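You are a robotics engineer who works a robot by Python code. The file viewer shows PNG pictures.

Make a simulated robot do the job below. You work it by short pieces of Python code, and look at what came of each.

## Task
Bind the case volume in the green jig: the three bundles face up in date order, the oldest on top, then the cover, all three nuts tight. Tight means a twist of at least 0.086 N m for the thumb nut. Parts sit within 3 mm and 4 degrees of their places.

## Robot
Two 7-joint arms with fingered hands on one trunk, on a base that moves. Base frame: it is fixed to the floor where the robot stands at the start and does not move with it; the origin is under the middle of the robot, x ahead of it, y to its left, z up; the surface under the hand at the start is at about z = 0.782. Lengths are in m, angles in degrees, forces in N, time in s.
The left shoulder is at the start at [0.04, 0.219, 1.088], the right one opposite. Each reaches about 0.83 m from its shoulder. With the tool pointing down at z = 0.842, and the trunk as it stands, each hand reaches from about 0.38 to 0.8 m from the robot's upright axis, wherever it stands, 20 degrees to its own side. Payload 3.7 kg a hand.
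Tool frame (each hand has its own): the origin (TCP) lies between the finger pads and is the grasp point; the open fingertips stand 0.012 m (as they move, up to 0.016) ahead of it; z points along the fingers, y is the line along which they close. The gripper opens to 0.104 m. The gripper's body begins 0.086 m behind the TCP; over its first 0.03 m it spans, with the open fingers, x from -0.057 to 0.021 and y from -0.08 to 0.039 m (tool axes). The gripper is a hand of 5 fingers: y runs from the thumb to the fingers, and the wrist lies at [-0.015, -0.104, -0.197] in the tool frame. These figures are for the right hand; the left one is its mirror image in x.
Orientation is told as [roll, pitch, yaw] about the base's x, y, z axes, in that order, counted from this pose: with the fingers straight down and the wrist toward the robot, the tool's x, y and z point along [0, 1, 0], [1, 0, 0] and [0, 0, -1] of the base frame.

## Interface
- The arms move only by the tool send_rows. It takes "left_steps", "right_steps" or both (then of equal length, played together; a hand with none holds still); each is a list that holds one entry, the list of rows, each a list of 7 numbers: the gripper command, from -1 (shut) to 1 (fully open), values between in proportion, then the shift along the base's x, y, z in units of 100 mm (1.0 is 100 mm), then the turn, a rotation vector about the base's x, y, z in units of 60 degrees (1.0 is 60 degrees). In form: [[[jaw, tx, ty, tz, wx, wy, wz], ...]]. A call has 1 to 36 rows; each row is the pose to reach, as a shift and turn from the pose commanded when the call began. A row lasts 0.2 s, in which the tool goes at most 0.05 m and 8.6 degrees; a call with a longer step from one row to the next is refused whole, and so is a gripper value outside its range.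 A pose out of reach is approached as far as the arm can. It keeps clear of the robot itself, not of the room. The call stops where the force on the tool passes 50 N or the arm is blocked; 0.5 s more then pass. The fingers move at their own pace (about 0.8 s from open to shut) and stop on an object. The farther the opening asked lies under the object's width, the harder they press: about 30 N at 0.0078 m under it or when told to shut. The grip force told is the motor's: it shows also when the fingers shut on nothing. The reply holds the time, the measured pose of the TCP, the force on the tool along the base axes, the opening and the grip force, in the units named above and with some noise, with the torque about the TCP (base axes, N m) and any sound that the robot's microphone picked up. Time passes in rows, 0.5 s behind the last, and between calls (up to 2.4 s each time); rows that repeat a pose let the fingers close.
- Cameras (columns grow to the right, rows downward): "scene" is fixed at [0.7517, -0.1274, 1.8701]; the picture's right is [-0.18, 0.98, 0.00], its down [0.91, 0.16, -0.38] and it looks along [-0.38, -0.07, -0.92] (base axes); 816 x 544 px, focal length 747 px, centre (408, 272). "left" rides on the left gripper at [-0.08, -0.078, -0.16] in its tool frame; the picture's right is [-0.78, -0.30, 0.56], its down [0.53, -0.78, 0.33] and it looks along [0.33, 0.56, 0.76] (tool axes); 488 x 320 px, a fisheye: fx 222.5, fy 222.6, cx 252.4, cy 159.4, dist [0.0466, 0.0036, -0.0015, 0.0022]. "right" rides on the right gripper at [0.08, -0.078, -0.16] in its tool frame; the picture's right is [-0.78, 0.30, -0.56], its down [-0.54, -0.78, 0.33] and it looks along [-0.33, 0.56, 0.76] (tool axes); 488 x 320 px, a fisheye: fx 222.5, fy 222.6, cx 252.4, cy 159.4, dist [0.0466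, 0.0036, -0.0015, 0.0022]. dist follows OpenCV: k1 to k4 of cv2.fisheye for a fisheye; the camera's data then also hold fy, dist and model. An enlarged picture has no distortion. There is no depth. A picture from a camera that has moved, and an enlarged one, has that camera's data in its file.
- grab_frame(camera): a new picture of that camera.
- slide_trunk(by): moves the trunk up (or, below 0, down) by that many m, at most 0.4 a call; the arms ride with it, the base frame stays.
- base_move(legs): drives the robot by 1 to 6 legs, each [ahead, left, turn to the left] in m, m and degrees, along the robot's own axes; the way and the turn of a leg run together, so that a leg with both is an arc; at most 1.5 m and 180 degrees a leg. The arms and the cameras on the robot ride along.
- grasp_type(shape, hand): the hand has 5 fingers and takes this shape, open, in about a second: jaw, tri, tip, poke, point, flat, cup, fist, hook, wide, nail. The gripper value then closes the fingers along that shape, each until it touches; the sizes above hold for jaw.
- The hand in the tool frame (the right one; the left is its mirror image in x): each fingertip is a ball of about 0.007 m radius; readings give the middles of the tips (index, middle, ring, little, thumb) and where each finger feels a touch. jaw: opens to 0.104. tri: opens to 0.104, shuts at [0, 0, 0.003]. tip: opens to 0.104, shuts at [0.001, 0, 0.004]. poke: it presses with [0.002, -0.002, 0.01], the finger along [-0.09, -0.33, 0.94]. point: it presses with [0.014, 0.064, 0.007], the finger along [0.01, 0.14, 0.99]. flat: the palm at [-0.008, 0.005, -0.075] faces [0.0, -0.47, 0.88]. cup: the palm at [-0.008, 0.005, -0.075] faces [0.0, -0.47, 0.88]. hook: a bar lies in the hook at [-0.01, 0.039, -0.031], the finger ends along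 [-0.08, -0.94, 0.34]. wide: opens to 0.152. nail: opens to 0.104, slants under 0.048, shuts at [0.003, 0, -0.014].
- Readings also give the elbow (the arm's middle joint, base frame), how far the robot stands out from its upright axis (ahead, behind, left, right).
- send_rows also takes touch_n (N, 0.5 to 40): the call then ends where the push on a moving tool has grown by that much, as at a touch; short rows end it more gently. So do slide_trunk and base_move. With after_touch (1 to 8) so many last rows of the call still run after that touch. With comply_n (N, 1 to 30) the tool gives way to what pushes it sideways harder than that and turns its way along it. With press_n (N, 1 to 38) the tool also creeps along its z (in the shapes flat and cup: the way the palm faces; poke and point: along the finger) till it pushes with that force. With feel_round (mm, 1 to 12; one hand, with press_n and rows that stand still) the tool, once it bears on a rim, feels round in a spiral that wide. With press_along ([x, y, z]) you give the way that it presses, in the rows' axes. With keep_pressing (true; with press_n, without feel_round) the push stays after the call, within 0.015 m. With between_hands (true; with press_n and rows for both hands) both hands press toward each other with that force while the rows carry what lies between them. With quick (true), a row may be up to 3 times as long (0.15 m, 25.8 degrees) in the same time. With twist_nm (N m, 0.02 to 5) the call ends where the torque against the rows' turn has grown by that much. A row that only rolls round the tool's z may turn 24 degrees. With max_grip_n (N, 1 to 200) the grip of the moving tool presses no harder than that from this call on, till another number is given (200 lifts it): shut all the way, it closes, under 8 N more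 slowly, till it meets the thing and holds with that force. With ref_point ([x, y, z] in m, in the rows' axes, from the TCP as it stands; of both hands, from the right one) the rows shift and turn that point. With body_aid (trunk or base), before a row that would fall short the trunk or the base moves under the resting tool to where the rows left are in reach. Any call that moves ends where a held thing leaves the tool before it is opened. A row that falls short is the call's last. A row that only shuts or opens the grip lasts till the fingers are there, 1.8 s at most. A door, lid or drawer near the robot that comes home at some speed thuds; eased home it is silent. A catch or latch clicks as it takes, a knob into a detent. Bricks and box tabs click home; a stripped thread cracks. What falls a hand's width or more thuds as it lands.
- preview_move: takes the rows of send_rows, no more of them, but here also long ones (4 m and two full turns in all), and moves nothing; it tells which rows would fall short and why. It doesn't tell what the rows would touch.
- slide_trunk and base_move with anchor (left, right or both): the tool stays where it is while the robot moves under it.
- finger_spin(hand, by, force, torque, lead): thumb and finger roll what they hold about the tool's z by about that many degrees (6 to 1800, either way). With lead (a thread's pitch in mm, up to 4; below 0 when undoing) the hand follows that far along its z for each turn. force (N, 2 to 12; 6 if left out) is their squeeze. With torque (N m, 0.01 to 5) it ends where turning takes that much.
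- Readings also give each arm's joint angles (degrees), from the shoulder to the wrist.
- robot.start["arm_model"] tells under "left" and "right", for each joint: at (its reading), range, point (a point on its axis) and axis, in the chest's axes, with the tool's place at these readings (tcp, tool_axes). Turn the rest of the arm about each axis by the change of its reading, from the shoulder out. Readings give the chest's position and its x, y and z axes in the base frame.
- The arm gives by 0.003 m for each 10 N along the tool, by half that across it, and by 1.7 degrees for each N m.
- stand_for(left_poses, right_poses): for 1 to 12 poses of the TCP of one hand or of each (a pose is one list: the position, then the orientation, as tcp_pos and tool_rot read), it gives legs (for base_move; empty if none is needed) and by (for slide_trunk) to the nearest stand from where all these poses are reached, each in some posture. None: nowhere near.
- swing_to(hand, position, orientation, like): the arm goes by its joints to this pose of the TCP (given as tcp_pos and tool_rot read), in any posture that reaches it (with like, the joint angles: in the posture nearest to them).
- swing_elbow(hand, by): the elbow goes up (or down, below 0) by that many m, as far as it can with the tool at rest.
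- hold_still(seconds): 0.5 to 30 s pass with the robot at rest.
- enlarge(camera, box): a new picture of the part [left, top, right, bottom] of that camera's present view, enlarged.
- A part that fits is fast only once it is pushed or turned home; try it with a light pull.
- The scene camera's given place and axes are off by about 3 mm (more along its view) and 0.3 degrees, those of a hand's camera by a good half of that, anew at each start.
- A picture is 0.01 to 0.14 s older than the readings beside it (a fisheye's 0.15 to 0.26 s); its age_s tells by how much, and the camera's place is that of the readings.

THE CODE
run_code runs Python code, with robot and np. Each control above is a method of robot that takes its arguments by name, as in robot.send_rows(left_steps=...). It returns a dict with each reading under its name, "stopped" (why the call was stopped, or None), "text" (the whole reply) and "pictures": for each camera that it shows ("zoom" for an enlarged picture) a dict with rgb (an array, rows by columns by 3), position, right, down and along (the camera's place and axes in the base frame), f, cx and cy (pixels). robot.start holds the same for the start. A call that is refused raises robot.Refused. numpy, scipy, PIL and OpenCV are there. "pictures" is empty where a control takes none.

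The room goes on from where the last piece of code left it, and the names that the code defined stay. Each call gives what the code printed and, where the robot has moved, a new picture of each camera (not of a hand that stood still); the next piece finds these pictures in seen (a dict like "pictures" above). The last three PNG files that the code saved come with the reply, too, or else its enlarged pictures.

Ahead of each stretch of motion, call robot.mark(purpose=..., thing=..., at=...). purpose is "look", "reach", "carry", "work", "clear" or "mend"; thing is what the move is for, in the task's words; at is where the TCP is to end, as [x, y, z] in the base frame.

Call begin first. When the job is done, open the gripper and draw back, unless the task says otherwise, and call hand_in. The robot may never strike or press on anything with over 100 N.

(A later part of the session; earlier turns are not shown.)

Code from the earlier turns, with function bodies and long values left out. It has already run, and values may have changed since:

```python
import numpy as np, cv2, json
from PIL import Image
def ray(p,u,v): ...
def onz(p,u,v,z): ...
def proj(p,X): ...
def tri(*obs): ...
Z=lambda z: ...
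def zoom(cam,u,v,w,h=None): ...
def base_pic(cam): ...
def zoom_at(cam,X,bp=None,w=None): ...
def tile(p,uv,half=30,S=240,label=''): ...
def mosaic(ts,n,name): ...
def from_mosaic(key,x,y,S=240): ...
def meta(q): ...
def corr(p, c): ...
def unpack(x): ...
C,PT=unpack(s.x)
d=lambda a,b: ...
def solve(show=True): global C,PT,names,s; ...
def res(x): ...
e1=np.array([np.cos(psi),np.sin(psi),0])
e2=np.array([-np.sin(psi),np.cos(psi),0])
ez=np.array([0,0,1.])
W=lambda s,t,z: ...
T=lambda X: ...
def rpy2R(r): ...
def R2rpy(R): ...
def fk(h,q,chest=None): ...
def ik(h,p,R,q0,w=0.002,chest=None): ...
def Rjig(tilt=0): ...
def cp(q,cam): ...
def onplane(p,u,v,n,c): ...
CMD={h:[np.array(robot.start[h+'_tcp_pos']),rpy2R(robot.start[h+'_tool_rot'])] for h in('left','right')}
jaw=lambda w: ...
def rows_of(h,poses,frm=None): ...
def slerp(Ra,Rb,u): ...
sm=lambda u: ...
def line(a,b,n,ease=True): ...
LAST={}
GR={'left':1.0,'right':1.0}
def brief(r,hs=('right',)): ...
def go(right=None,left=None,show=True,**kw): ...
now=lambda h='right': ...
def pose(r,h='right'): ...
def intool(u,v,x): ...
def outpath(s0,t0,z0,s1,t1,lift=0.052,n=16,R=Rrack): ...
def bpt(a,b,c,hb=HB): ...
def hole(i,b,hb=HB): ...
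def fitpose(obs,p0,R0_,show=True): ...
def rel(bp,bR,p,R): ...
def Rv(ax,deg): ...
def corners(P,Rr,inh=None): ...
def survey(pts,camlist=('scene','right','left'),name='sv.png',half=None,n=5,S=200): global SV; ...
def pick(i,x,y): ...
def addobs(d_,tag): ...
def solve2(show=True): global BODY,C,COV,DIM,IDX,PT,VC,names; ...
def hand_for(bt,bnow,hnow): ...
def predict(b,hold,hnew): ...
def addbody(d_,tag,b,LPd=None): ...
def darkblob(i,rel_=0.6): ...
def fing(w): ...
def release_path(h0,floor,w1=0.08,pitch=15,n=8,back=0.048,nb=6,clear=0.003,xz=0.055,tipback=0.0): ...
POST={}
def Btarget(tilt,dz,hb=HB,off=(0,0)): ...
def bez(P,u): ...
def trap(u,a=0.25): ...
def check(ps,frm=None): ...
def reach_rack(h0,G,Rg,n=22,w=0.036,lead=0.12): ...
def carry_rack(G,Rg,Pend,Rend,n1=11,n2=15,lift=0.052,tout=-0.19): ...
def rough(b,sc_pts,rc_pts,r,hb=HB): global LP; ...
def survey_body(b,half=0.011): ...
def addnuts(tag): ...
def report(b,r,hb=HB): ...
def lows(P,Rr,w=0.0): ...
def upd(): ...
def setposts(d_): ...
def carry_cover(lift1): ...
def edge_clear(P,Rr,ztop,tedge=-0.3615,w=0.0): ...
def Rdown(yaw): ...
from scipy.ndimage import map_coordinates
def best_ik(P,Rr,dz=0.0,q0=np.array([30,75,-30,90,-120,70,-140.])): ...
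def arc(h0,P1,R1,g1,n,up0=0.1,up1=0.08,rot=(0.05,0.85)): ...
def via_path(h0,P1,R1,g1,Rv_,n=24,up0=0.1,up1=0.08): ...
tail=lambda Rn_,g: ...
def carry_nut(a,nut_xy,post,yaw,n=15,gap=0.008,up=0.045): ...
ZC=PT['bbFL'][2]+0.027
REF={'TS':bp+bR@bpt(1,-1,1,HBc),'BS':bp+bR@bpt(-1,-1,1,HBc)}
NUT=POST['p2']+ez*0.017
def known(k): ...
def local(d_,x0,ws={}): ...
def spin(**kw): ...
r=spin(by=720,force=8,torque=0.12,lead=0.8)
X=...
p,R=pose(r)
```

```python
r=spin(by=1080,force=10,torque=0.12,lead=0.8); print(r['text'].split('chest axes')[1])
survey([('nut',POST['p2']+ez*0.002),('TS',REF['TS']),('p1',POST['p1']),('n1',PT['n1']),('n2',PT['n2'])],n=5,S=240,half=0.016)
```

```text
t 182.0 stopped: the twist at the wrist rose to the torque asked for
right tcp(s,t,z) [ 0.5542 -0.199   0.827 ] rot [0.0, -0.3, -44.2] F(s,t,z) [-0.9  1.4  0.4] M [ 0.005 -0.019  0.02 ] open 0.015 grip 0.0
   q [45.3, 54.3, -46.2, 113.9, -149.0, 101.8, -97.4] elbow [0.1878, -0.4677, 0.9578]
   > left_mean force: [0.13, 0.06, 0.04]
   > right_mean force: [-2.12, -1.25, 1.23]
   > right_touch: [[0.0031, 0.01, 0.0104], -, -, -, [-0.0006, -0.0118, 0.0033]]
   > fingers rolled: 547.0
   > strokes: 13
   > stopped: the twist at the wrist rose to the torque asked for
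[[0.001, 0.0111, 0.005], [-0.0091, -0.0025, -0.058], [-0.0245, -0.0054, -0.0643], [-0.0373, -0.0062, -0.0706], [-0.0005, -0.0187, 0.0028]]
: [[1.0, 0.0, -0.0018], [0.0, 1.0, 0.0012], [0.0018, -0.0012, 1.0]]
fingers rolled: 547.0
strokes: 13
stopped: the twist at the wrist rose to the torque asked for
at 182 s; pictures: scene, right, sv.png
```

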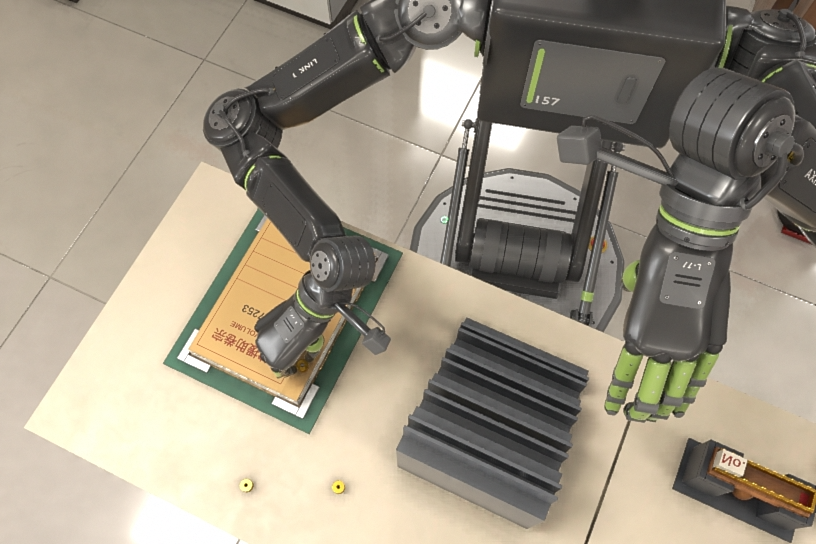

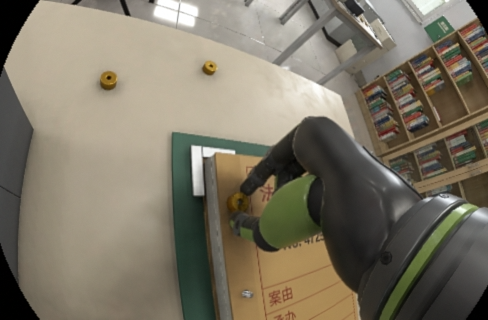

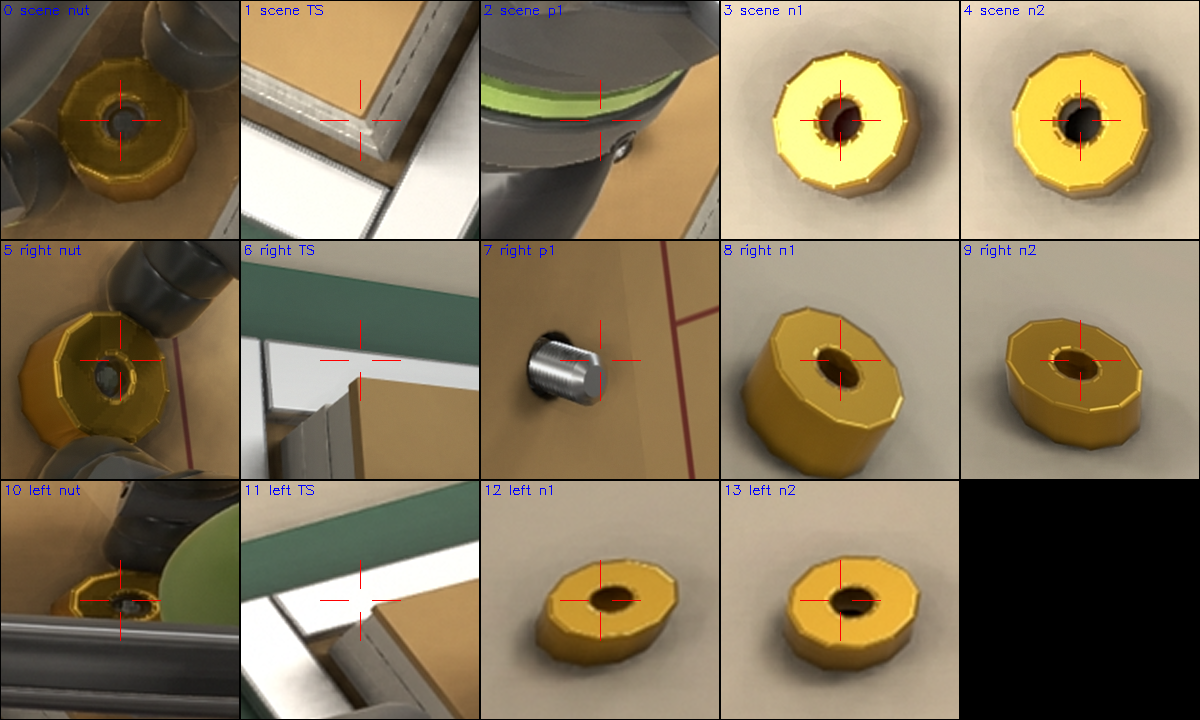

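```python
X=local({0:(124,119),5:(111,377),6:(359,378),7:(593,383),8:(838,369),9:(1076,364),10:(128,603),11:(372,606),12:(612,599),13:(852,601)},NUT)
print('nut top minus post top mm',T(X-POST['p2'])*1000,' gap to cover',(X[2]-0.010-ZC)*1000)
p,R=pose(r); print('nut top in tool',(X-p)@R)
Q=zoom('right',238,205,64,64); Q2=zoom_at('scene',POST['p2'])
def nut_angle(q,X,cam):
    # phase of the 12-sided outline, from the top face's rim
    qc=cp(q,cam); th=np.radians(np.arange(0,360,1.0)); g=q['rgb'].astype(float).mean(2); best=[]
    for ph in np.arange(0,30,0.5):
        rr=0.0087*np.cos(np.pi/12)/np.cos(((th-np.radians(ph))%(np.pi/6))-np.pi/12)
        f=lambda k:map_coordinates(g,proj(qc,X+np.stack([np.cos(th),np.sin(th),0*th],1)*(rr+k)[:,None])[:,::-1].T,order=1)
        best.append(np.mean(np.abs(2*f(0)-f(-0.0003)-f(0.0003))))
    return np.argmax(best)*0.5,np.round(np.array(best)[::4],1)
print(nut_angle(Q2,X,'scene'))
```

```text
scene nut 0.28;   right nut 0.3;   right TS 0.57;   right p1 0.07;   right n1 0.25;   right n2 0.28;   left nut 0.22;   left TS 0.67;   left n1 0.34;   left n2 0.2;
sd mm [0.1732 0.3299 0.7068]
nut top minus post top mm [-0.0269  0.7476  2.5223]  gap to cover 0.9894722650050092
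nut top in tool [ 0.004  -0.0024  0.001 ]
(np.float64(27.0), array([9.6, 9.3, 9.1, 8.9, 8.6, 8.5, 8.7, 8.8, 8.8, 8.7, 8.5, 8.9, 9.6, 9.8, 9.9]))
at 182 s; pictures: 662_zoom.png, 664_zoom.png
```

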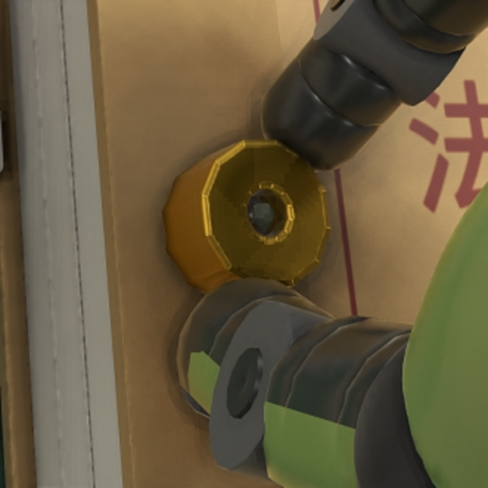

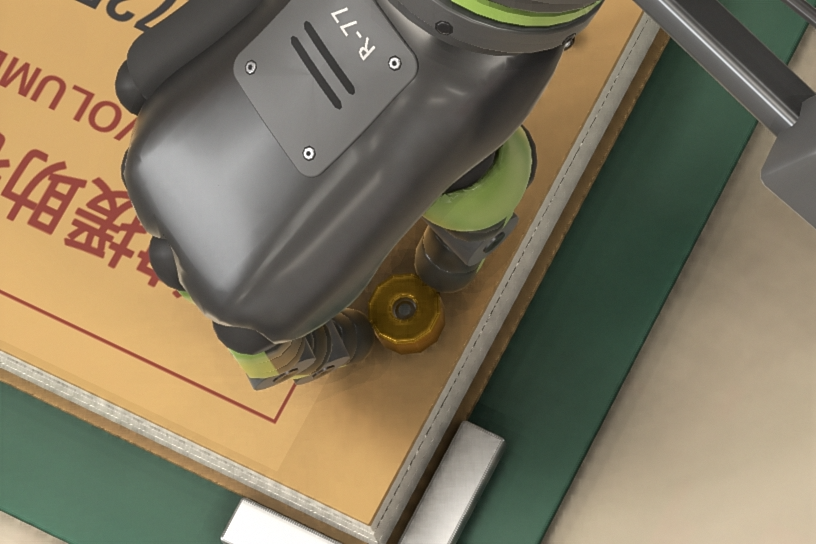

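```python
a=now(); p,R=pose(r)
d_=R@np.array([0.0038,-0.0030,0]); d_[2]=0.0010
ps=[(a[0]+ez*0.001,a[1],jaw(0.025))]+line((a[0]+ez*0.001,a[1],jaw(0.025)),(a[0]+d_,Rdown(-25),jaw(0.025)),4)
r=go(ps); print(r['right_fingertips'])
Q=zoom('right',238,200,70,70); Q2=zoom_at('scene',POST['p2'])
```

```text
t 183.4 stopped: None
right tcp(s,t,z) [ 0.5535 -0.1944  0.8266] rot [0.1, 0.3, -24.9] F(s,t,z) [ 0.4 -0.2 -0.1] M [ 0.003 -0.01   0.02 ] open 0.0269 grip 0.1
   q [46.8, 62.0, -49.5, 115.9, -141.2, 85.7, -110.8] elbow [0.1647, -0.4937, 0.9882]
   > right joints allow a turn about the tool's z of: [300.0, -50.0]
[[-0.0006, 0.0201, 0.004], [-0.0087, -0.004, -0.0487], [-0.0245, -0.0067, -0.0563], [-0.0368, -0.0077, -0.0615], [-0.0001, -0.0201, 0.0034]]
at 183 s; pictures: scene, right, 666_zoom.png, 668_zoom.png
```

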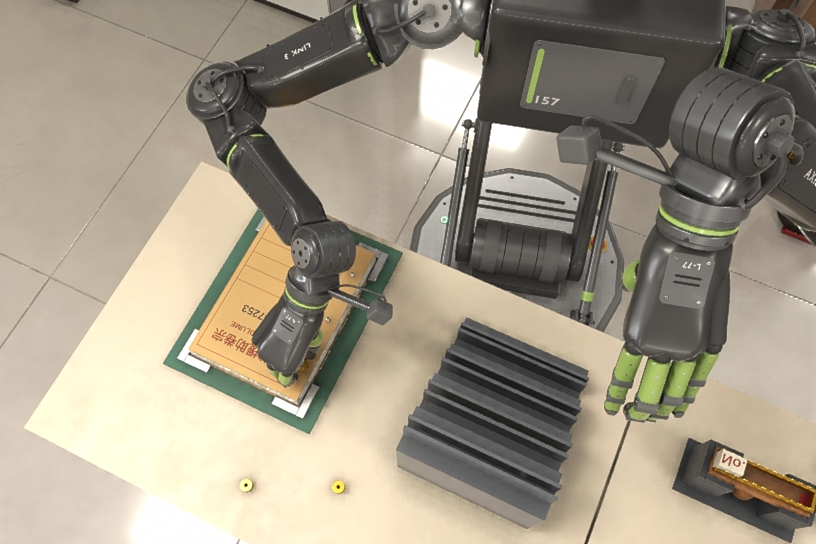

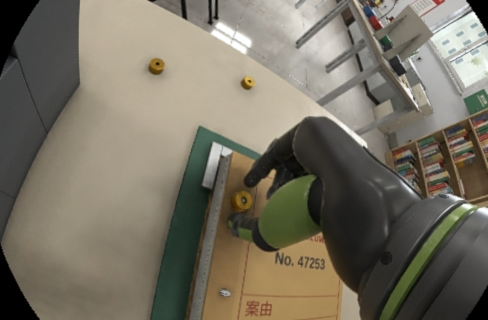

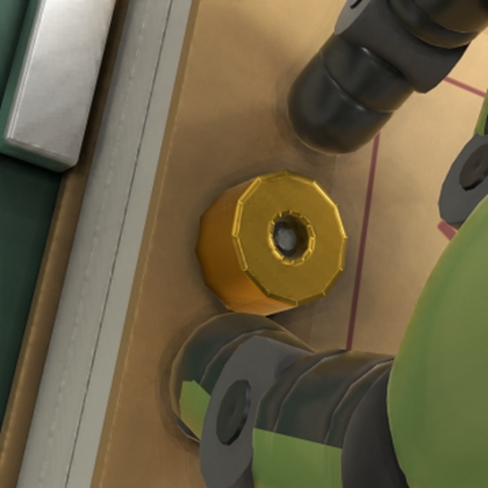

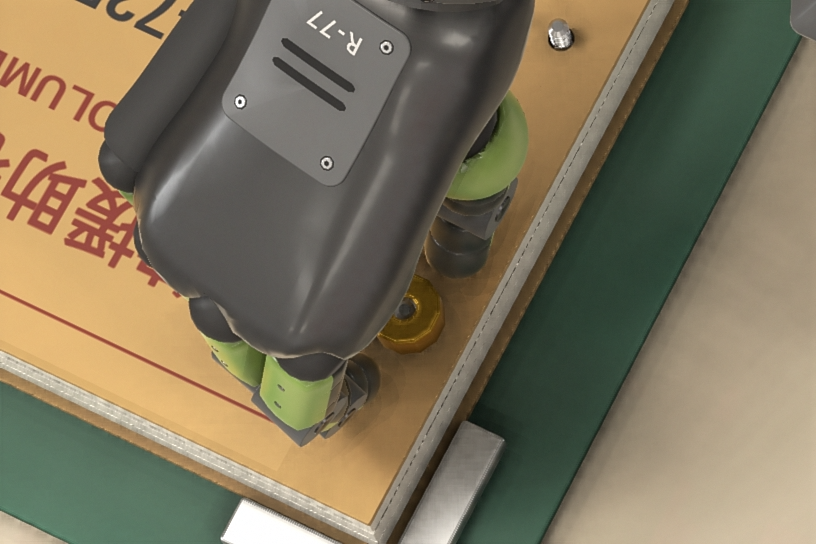

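```python
def twist_check(nm=0.125,deg=32,step=2.0,grip=20):
    a=now()
    r0=go([(a[0],a[1],-1.0)]*3,max_grip_n=grip); print(r0['right_fingertips'])
    ps=[(a[0],Rv(ez,-step*(i+1))@a[1],-1.0) for i in range(int(deg/step))]
    r1=go(ps,twist_nm=nm); print(r1['right_fingertips'])
    return r0,r1
r0,r=twist_check()
Q3=zoom('right',238,200,70,70); Q4=zoom_at('scene',POST['p2'])
```

```text
t 185.3 stopped: None
right tcp(s,t,z) [ 0.5539 -0.194   0.8315] rot [0.3, 0.0, -25.2] F(s,t,z) [0.5 0.7 7. ] M [0.068 0.018 0.   ] open 0.0092 grip 19.9
   q [47.1, 62.0, -49.2, 116.0, -141.0, 85.9, -110.7] elbow [0.1682, -0.492, 0.9867]
   > left_mean force: [-0.19, -0.04, -0.04]
   > right_mean force: [0.03, 0.3, 2.35]
   > right_touch: [[0.0018, 0.0069, 0.0085], -, -, -, [-0.001, -0.0086, 0.009]]
   > right joints allow a turn about the tool's z of: [300.0, -50.0]
[[0.0021, 0.0063, 0.0019], [-0.0075, -0.0038, -0.0544], [-0.0246, -0.0056, -0.0624], [-0.0366, -0.0052, -0.0676], [0.0015, -0.0086, 0.0014]]
t 190.0 stopped: None
right tcp(s,t,z) [ 0.5564 -0.1937  0.8325] rot [0.5, -0.2, -56.5] F(s,t,z) [5.7 2.6 7.2] M [ 0.016 -0.099  0.1  ] open 0.0088 grip 19.8
   q [59.3, 54.0, -62.3, 110.8, -143.0, 106.7, -80.1] elbow [0.2173, -0.4668, 0.9954]
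   > right_touch: [[-0.0019, 0.006, 0.0082], -, -, -, [-0.0063, -0.0091, 0.0092]]
   > right joints allow a turn about the tool's z of: [260.0, -80.0]
[[0.0011, 0.0046, 0.0019], [-0.0074, -0.001, -0.0574], [-0.0253, -0.0047, -0.0655], [-0.0369, -0.0046, -0.0712], [-0.0027, -0.0078, 0.0008]]
at 190 s; pictures: scene, right, 672_zoom.png, 674_zoom.png
```

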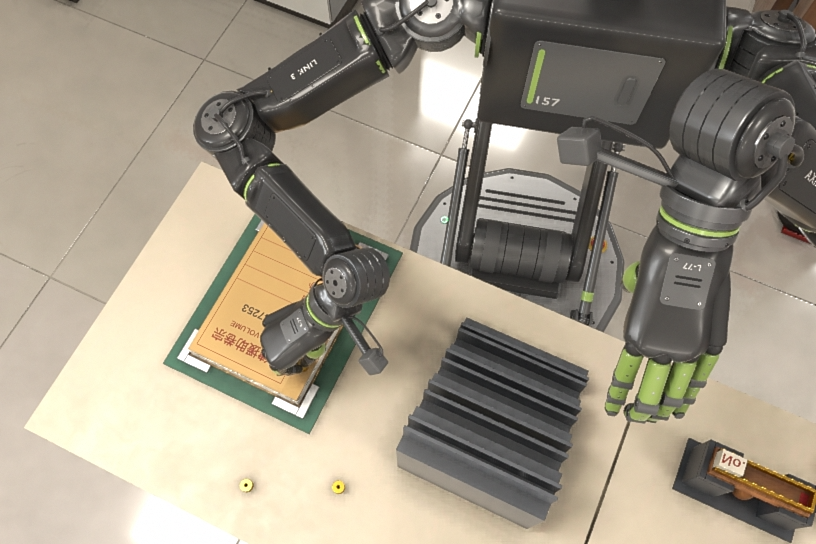

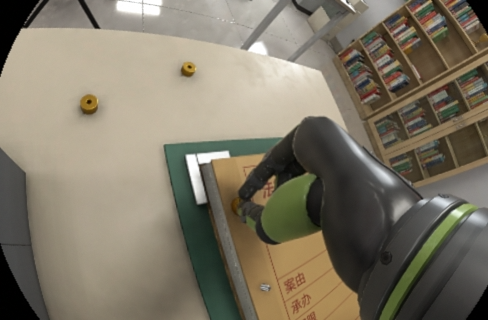

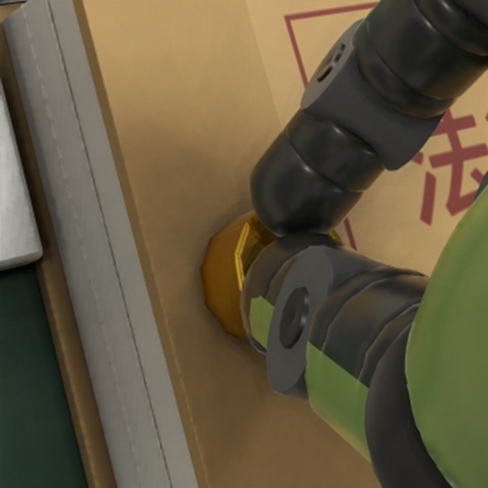

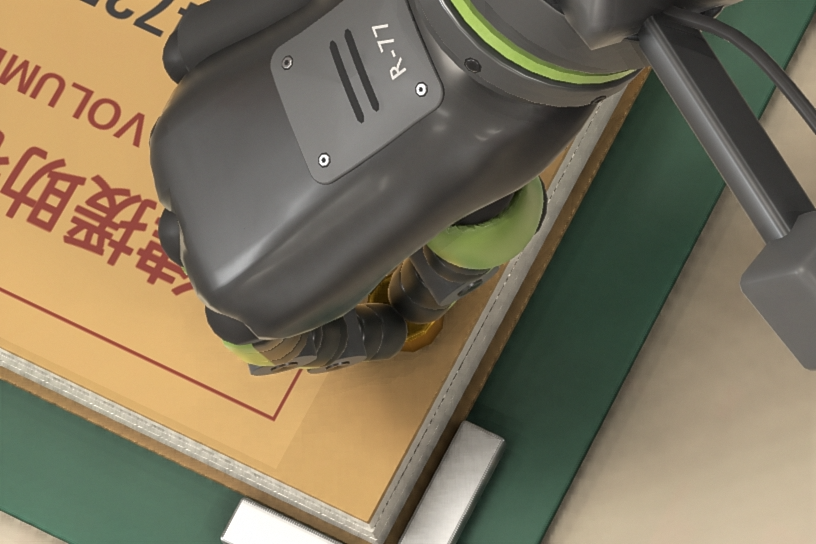

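```python
robot.mark(purpose='mend',thing='thumb nut on the far post',at=[float(a) for a in CMD['right'][0]-ez*0.002])
a=now()
ps=[(a[0],a[1],jaw(0.025))]*2+line((a[0],a[1],jaw(0.025)),(a[0],Rdown(-25),jaw(0.025)),5)
r=go(ps); print(r['right_fingertips'])
Q5=zoom('right',238,200,70,70); Q6=zoom_at('scene',POST['p2'])
Image.fromarray(np.hstack([Q['rgb'],Q5['rgb']])).save('cmp.png')
```

```text
t 193.2 stopped: None
right tcp(s,t,z) [ 0.5545 -0.1947  0.827 ] rot [-0.1, -0.2, -25.0] F(s,t,z) [-0.5  0.2 -0.1] M [-0.01   0.039  0.   ] open 0.0258 grip 0.1
   q [58.7, 65.5, -65.3, 116.1, -138.9, 81.1, -105.1] elbow [0.1708, -0.5023, 1.018]
   > right joints allow a turn about the tool's z of: [300.0, -50.0]
[[-0.0005, 0.0197, 0.004], [-0.0091, -0.0045, -0.0464], [-0.0248, -0.0072, -0.0553], [-0.036, -0.0078, -0.0621], [-0.0001, -0.0208, 0.0028]]
at 193 s; pictures: scene, right, cmp.png
```

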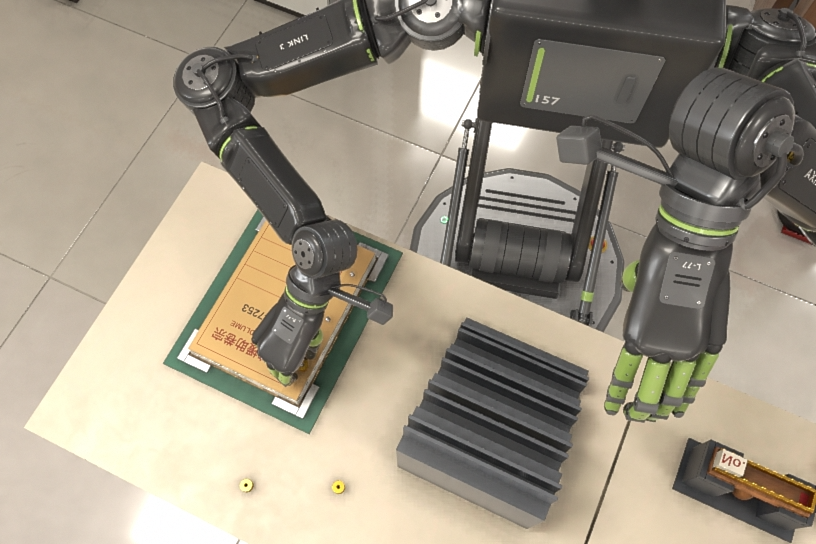

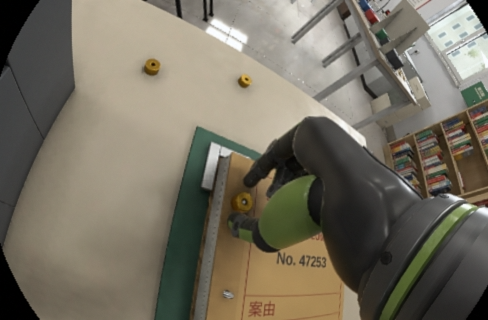

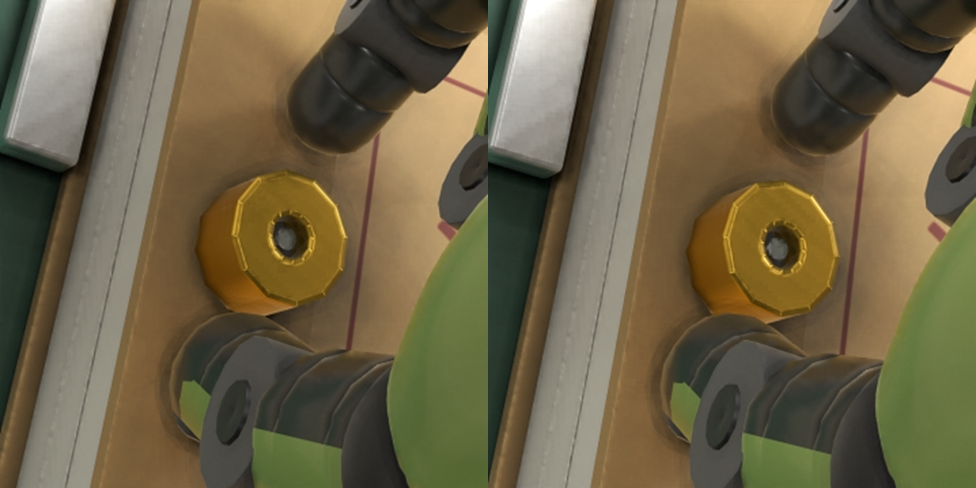

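```python
robot.mark(purpose='work',thing='thumb nut on the far post',at=[float(a) for a in CMD['right'][0]-ez*0.002])
a=now(); d_=a[1]@np.array([0,-0.0010,0])
ps=[(a[0]+d_-ez*k/1000,a[1],jaw(0.023)) for k in (0.8,1.6,2.4,3.2,4.0,4.8)]
r=go(ps,touch_n=2.5); print(r['right_fingertips'])
a=now()
r=go([(a[0],a[1],-1.0)]*3,max_grip_n=12,press_n=2); print(r['right_fingertips'])
Q3=zoom('right',238,200,70,70)
```

```text
t 194.4 stopped: stopped in row 4 (right hand): the force on the tool changed by as much as was asked; the commanded pose now lies on the row's line, as far along as the tool got
right tcp(s,t,z) [ 0.5544 -0.1939  0.8255] rot [-0.1, -0.1, -25.0] F(s,t,z) [-0.2 -0.5  0.7] M [-0.019 -0.046  0.03 ] open 0.0238 grip 0.2
   q [58.6, 65.5, -65.3, 116.2, -139.0, 81.1, -104.9] elbow [0.1708, -0.5023, 1.018]
   > right_touch: [[0.0035, 0.0208, 0.0122], -, -, -, [0.0032, -0.023, 0.0118]]
   > right joints allow a turn about the tool's z of: [300.0, -50.0]
   > stopped in row 4 (right hand): the force on the tool changed by as much as was asked; the commanded pose now lies on the row's line, as far along as the tool got
[[0.0006, 0.0182, 0.0041], [-0.0091, -0.0045, -0.0464], [-0.0248, -0.0072, -0.0553], [-0.0363, -0.0092, -0.0615], [0.0007, -0.0196, 0.0025]]
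t 195.7 stopped: None
right tcp(s,t,z) [ 0.5528 -0.1937  0.8256] rot [0.0, 0.0, -24.9] F(s,t,z) [-0.1  2.2  2.7] M [0.01  0.003 0.   ] open 0.0149 grip 7.5
   q [58.6, 65.5, -65.3, 116.0, -138.8, 80.9, -105.1] elbow [0.1708, -0.5023, 1.018]
   > left_mean force: [-0.19, 0.09, -0.14]
   > right_mean force: [0.42, 0.5, 1.85]
   > right_touch: [[-0.0007, 0.0081, 0.0036], -, -, -, [-0.0008, -0.0109, 0.004]]
   > right joints allow a turn about the tool's z of: [300.0, -50.0]
[[0.0006, 0.0117, 0.004], [-0.0094, -0.0039, -0.0525], [-0.0248, -0.0064, -0.0598], [-0.0361, -0.0085, -0.0664], [-0.0005, -0.0151, 0.0031]]
at 196 s; pictures: scene, right, 683_zoom.png
```

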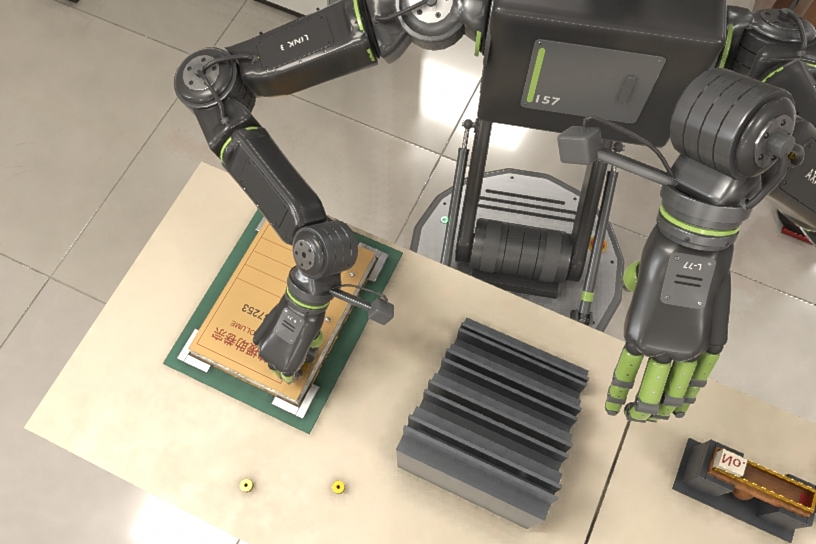

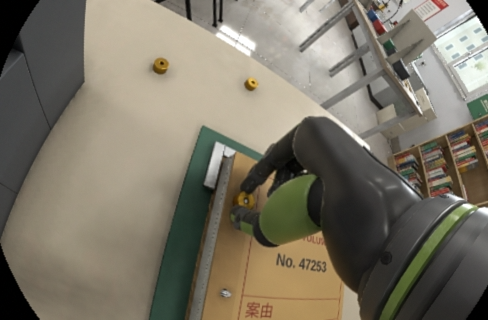

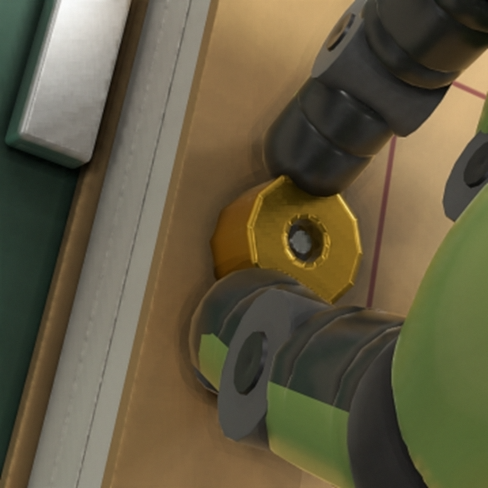

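```python
a=now()
ps=[(a[0],a[1],-1.0)]+[(a[0],Rv(ez,-2.0*(i+1))@a[1],-1.0) for i in range(18)]
r=go(ps,twist_nm=0.13,press_n=2); print(r['right_fingertips'])
Q3=zoom('right',238,200,70,70); Q4=zoom_at('scene',POST['p2'])
```

```text
t 202.0 stopped: None
right tcp(s,t,z) [ 0.5552 -0.1939  0.8261] rot [0.3, 0.2, -60.9] F(s,t,z) [5.3 3.6 2.6] M [-0.07  -0.049  0.06 ] open 0.0141 grip 11.6
   q [60.4, 52.7, -64.5, 109.1, -142.2, 108.5, -75.7] elbow [0.2252, -0.4595, 0.9942]
   > right_touch: [[0.0016, 0.0089, 0.0052], -, -, -, [0.0011, -0.0066, 0.0014]]
   > right joints allow a turn about the tool's z of: [260.0, -80.0]
[[0.0007, 0.0119, 0.0035], [-0.0084, -0.0014, -0.0589], [-0.0256, -0.0049, -0.0662], [-0.0372, -0.0062, -0.0701], [0.0037, -0.0113, 0.0017]]
at 202 s; pictures: scene, right, 686_zoom.png, 688_zoom.png
```

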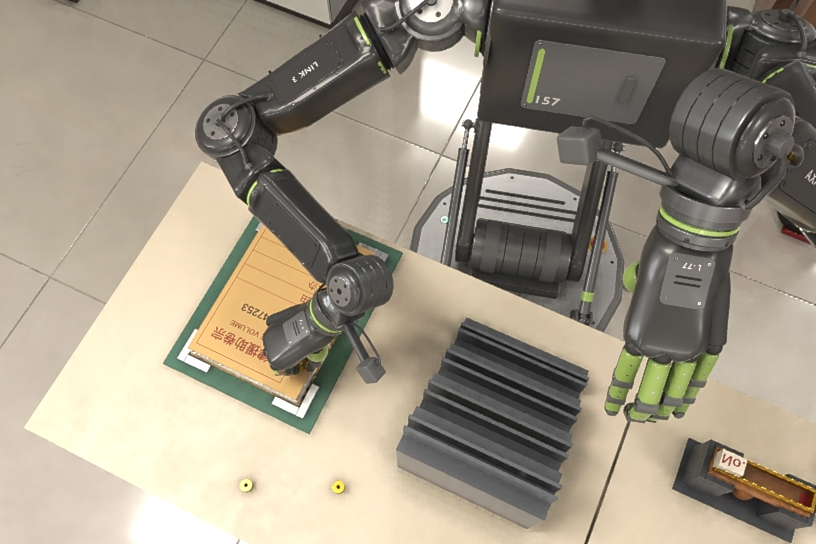

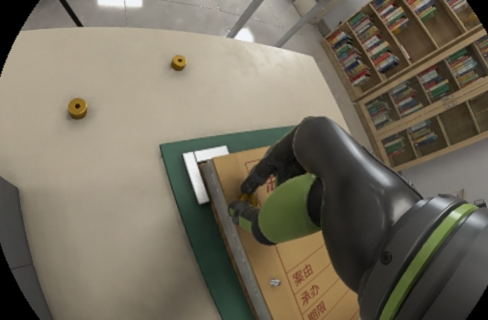

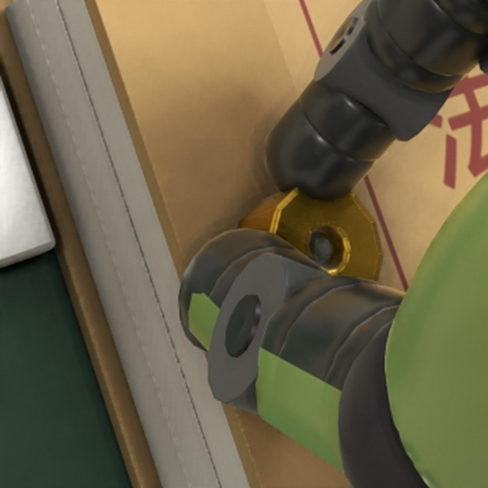

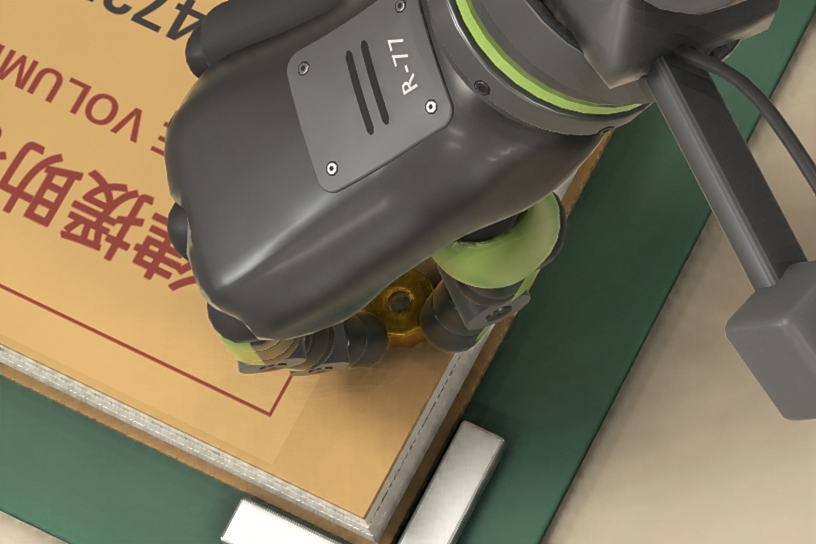

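```python
a=now()
r=go([(a[0],a[1],jaw(0.025))]*2); print(r['right_fingertips'])
Q7=zoom('right',238,200,70,70); Q8=zoom_at('scene',POST['p2'])
def topview(q,cam,X,S=300,half=0.013,V=None):
    qc=cp(q,cam); g=(np.arange(S)-S/2+0.5)/S*2*half
    G=X+g[None,:,None]*(-e2)+g[:,None,None]*(-e1)
    uv=proj(qc,G.reshape(-1,3)).reshape(S,S,2).astype(np.float32)
    im=cv2.remap(q['rgb'],uv[...,0],uv[...,1],cv2.INTER_CUBIC).astype(float)
    return np.clip(im*min(2.0,230/np.percentile(im,99)),0,255).astype(np.uint8)
Xn=POST['p2']+ez*0.0015
Image.fromarray(np.vstack([np.hstack([topview(q,'right',Xn) for q in (Q,Q5,Q3,Q7)]),np.hstack([topview(q,'scene',Xn) for q in (Q2,Q6,Q4,Q8)])])).save('cmp.png')
```

```text
t 204.0 stopped: None
right tcp(s,t,z) [ 0.5551 -0.1938  0.826 ] rot [0.2, 0.2, -60.9] F(s,t,z) [-0.   0.9  0.5] M [ 0.02  -0.036  0.02 ] open 0.0243 grip 0.0
   q [60.4, 52.5, -64.5, 108.8, -142.2, 108.5, -75.8] elbow [0.2255, -0.4589, 0.9934]
   > left_mean force: [0.05, -0.11, -0.28]
   > right_mean force: [0.71, 0.4, 1.45]
   > right_touch: [[0.0033, 0.0185, 0.0116], -, -, -, -]
   > right joints allow a turn about the tool's z of: [260.0, -80.0]
[[0.0002, 0.0169, 0.0029], [-0.0084, -0.0014, -0.0589], [-0.0256, -0.0049, -0.0662], [-0.0372, -0.0062, -0.0701], [0.0032, -0.0163, 0.0022]]
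at 204 s; pictures: scene, right, cmp.png
```

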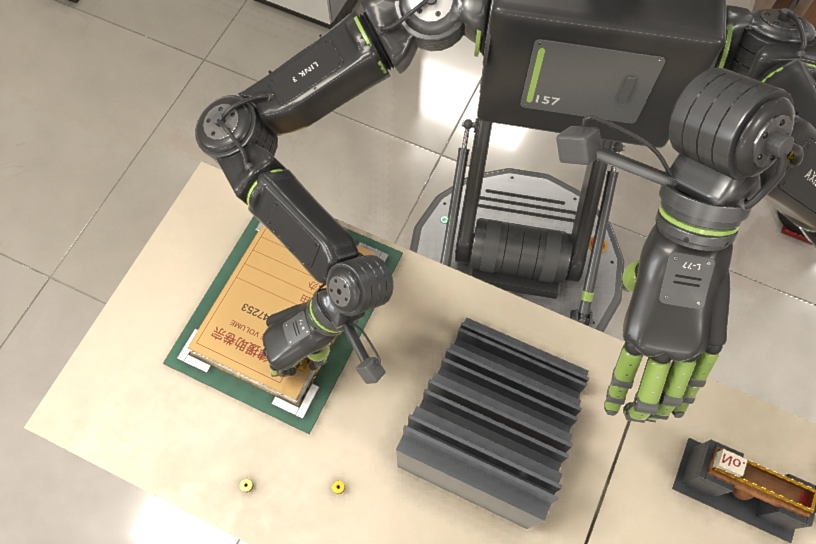

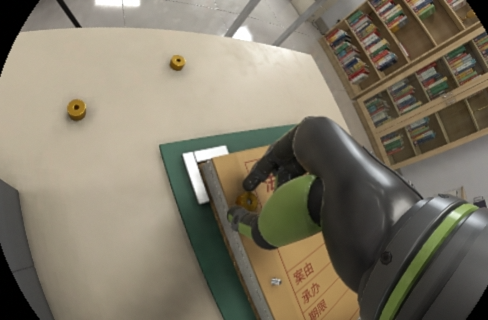

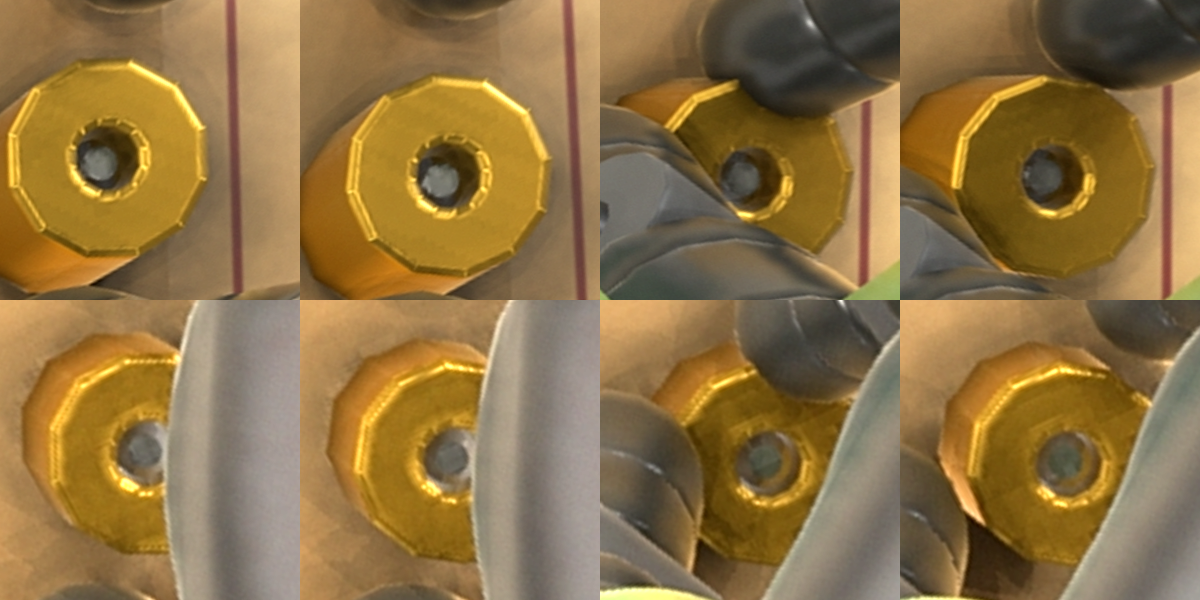

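```python
survey([('p2',POST['p2']),('p1',POST['p1']),('p0',POST['p0']),('TS',REF['TS'])],camlist=('scene',),n=4,S=240,half=0.012,name='sv0.png')
Xs=onz(cp(Q8,'scene'),401,305,POST['p2'][2]+0.0015); print('nut',T(Xs),T(Xs-POST['p2'])*1000)
a=now(); tgt=Xs+W(-0.001,0,0); tgt[2]=a[0][2]+0.0005
ps=[(a[0]+ez*0.001,a[1],jaw(0.025))]+line((a[0]+ez*0.001,a[1],jaw(0.025)),(tgt,Rdown(-12),jaw(0.024)),7)
r=go(ps,max_grip_n=200); print(r['right_fingertips'])
Q9=zoom('right',238,200,70,70)
def nut_in_tool(q,uv,r,ztool):
    p,R=pose(r); qc=cp(q,'right'); o,dd=ray(qc,*uv)
    # camera place taken from the nominal mount, so that reading noise drops out
    ot=np.array([0.0793,-0.0775,-0.1601]); dt=dd@R
    return ot+dt*(ztool-ot[2])/dt[2]
Image.fromarray(np.hstack([Q['rgb'],Q9['rgb']])).save('cmp.png')
```

```text
nut [ 0.5534 -0.1959  0.825 ] [-0.6772 -0.7693  1.5   ]
t 206.1 stopped: None
right tcp(s,t,z) [ 0.5505 -0.1964  0.8252] rot [-0.5, -0.3, -12.1] F(s,t,z) [-0.  -0.6  3.5] M [-0.018  0.068  0.03 ] open 0.027 grip 11.5
   q [60.6, 70.2, -69.2, 116.5, -134.9, 69.3, -116.6] elbow [0.1521, -0.5119, 1.0393]
   > right_touch: [-, -, -, -, [0.0047, -0.0221, 0.0124]]
   > right joints allow a turn about the tool's z of: [310.0, -30.0]
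[[-0.0003, 0.018, 0.0033], [-0.0078, -0.0041, -0.0499], [-0.0253, -0.007, -0.0571], [-0.0364, -0.0076, -0.0635], [-0.0004, -0.0197, 0.0035]]
at 206 s; pictures: scene, right, sv0.png, cmp.png
```

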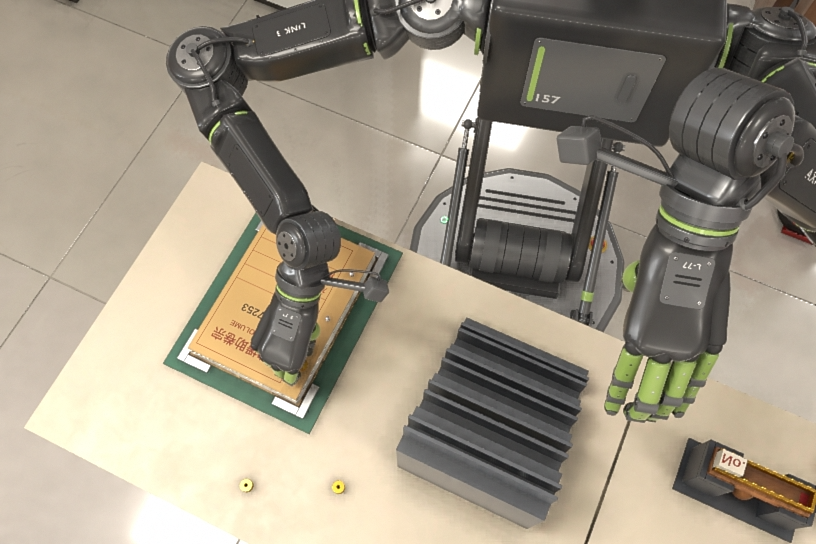

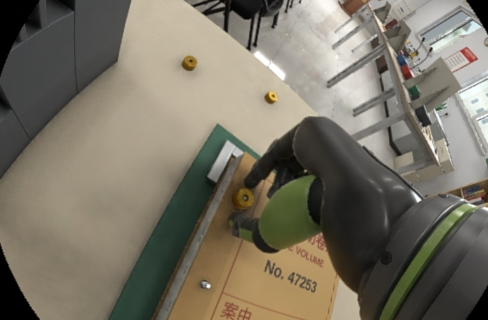

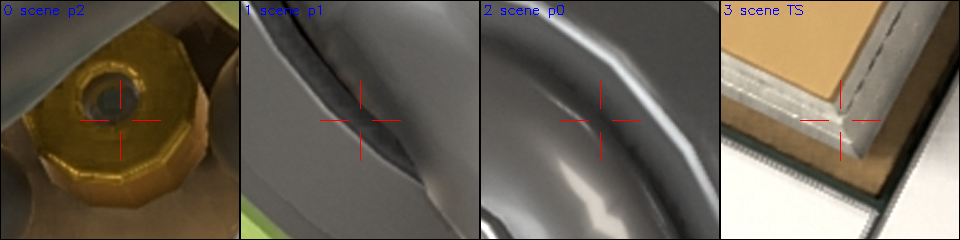

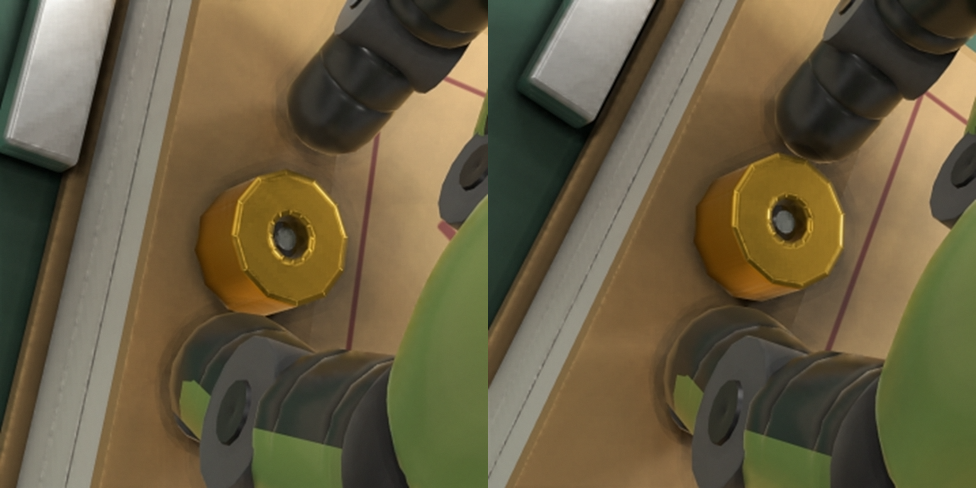

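```python
a=now(); d_=a[1]@np.array([0,0.0027,0])+ez*0.0012
r=go([(a[0]+ez*0.0012,a[1],jaw(0.024)),(a[0]+d_,a[1],jaw(0.024))]); print(r['right_fingertips'])
Q9=zoom('right',238,200,70,70)
Image.fromarray(np.hstack([Q['rgb'],Q9['rgb']])).save('cmp.png')
```

```text
t 206.7 stopped: stopped in row 1 (right hand): the held thing left the tool; the commanded pose is now the measured one
right tcp(s,t,z) [ 0.5487 -0.1949  0.8268] rot [-0.4, -0.3, -12.1] F(s,t,z) [-1.2 -0.   3.5] M [ 0.03  -0.034  0.04 ] open 0.0225 grip 0.1
   q [60.6, 70.2, -69.2, 116.5, -134.9, 69.3, -116.5] elbow [0.1521, -0.5119, 1.0393]
   > right_touch: [[0.0026, 0.0211, 0.0123], -, -, -, [0.0032, -0.0244, 0.0115]]
   > right joints allow a turn about the tool's z of: [310.0, -30.0]
   > stopped in row 1 (right hand): the held thing left the tool; the commanded pose is now the measured one
[[0.0002, 0.0194, 0.0035], [-0.0089, -0.0042, -0.0486], [-0.0251, -0.0064, -0.0555], [-0.0359, -0.0079, -0.0617], [-0.0006, -0.0221, 0.003]]
at 207 s; pictures: scene, right, cmp.png
```

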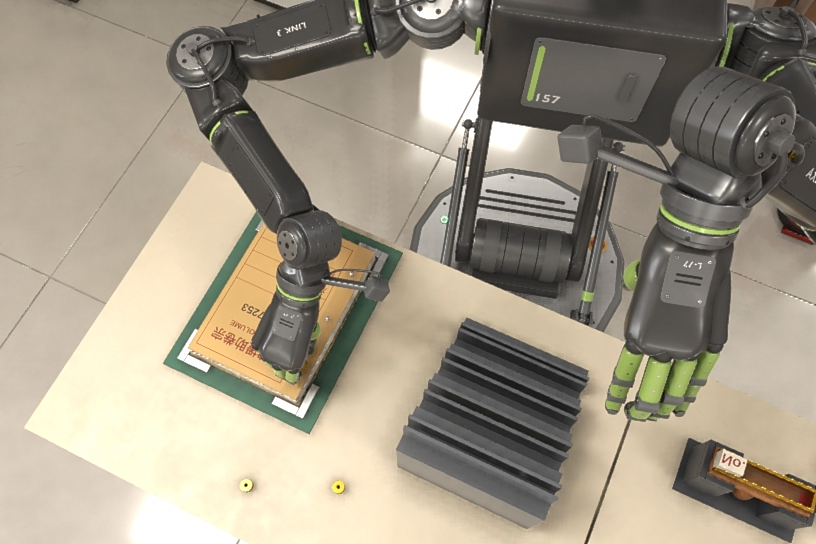

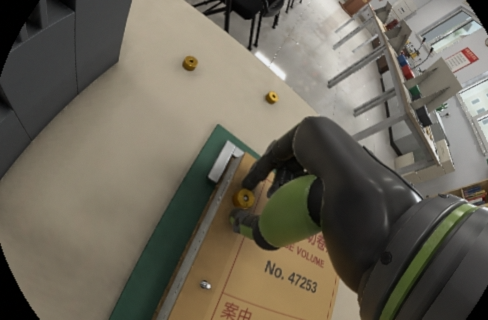

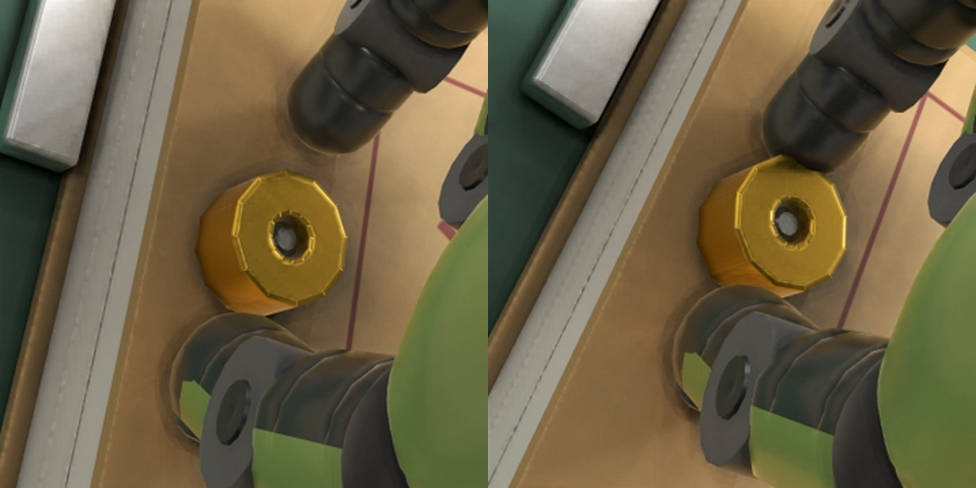

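```python
a=now(); d_=a[1]@np.array([0,0.0025,0])+ez*0.0016
r=go([(a[0]+ez*0.0016,a[1],jaw(0.024)),(a[0]+d_,a[1],jaw(0.024)),(a[0]+d_,a[1],jaw(0.024))]); print(r['right_fingertips'])
Q9=zoom('right',238,200,70,70)
Image.fromarray(np.hstack([Q['rgb'],Q9['rgb']])).save('cmp.png')
```

```text
t 207.8 stopped: None
right tcp(s,t,z) [ 0.5533 -0.1974  0.8266] rot [-0.5, -0.2, -12.2] F(s,t,z) [ 1.3 -0.6 -0.1] M [-0.008  0.029  0.   ] open 0.0255 grip 0.0
   q [60.8, 69.9, -69.1, 115.9, -134.6, 69.4, -117.0] elbow [0.1531, -0.5111, 1.0396]
   > right joints allow a turn about the tool's z of: [310.0, -30.0]
[[-0.0002, 0.0201, 0.0044], [-0.0086, -0.003, -0.047], [-0.0256, -0.006, -0.0553], [-0.0359, -0.0079, -0.0617], [-0.001, -0.0201, 0.0027]]
at 208 s; pictures: scene, right, cmp.png
```

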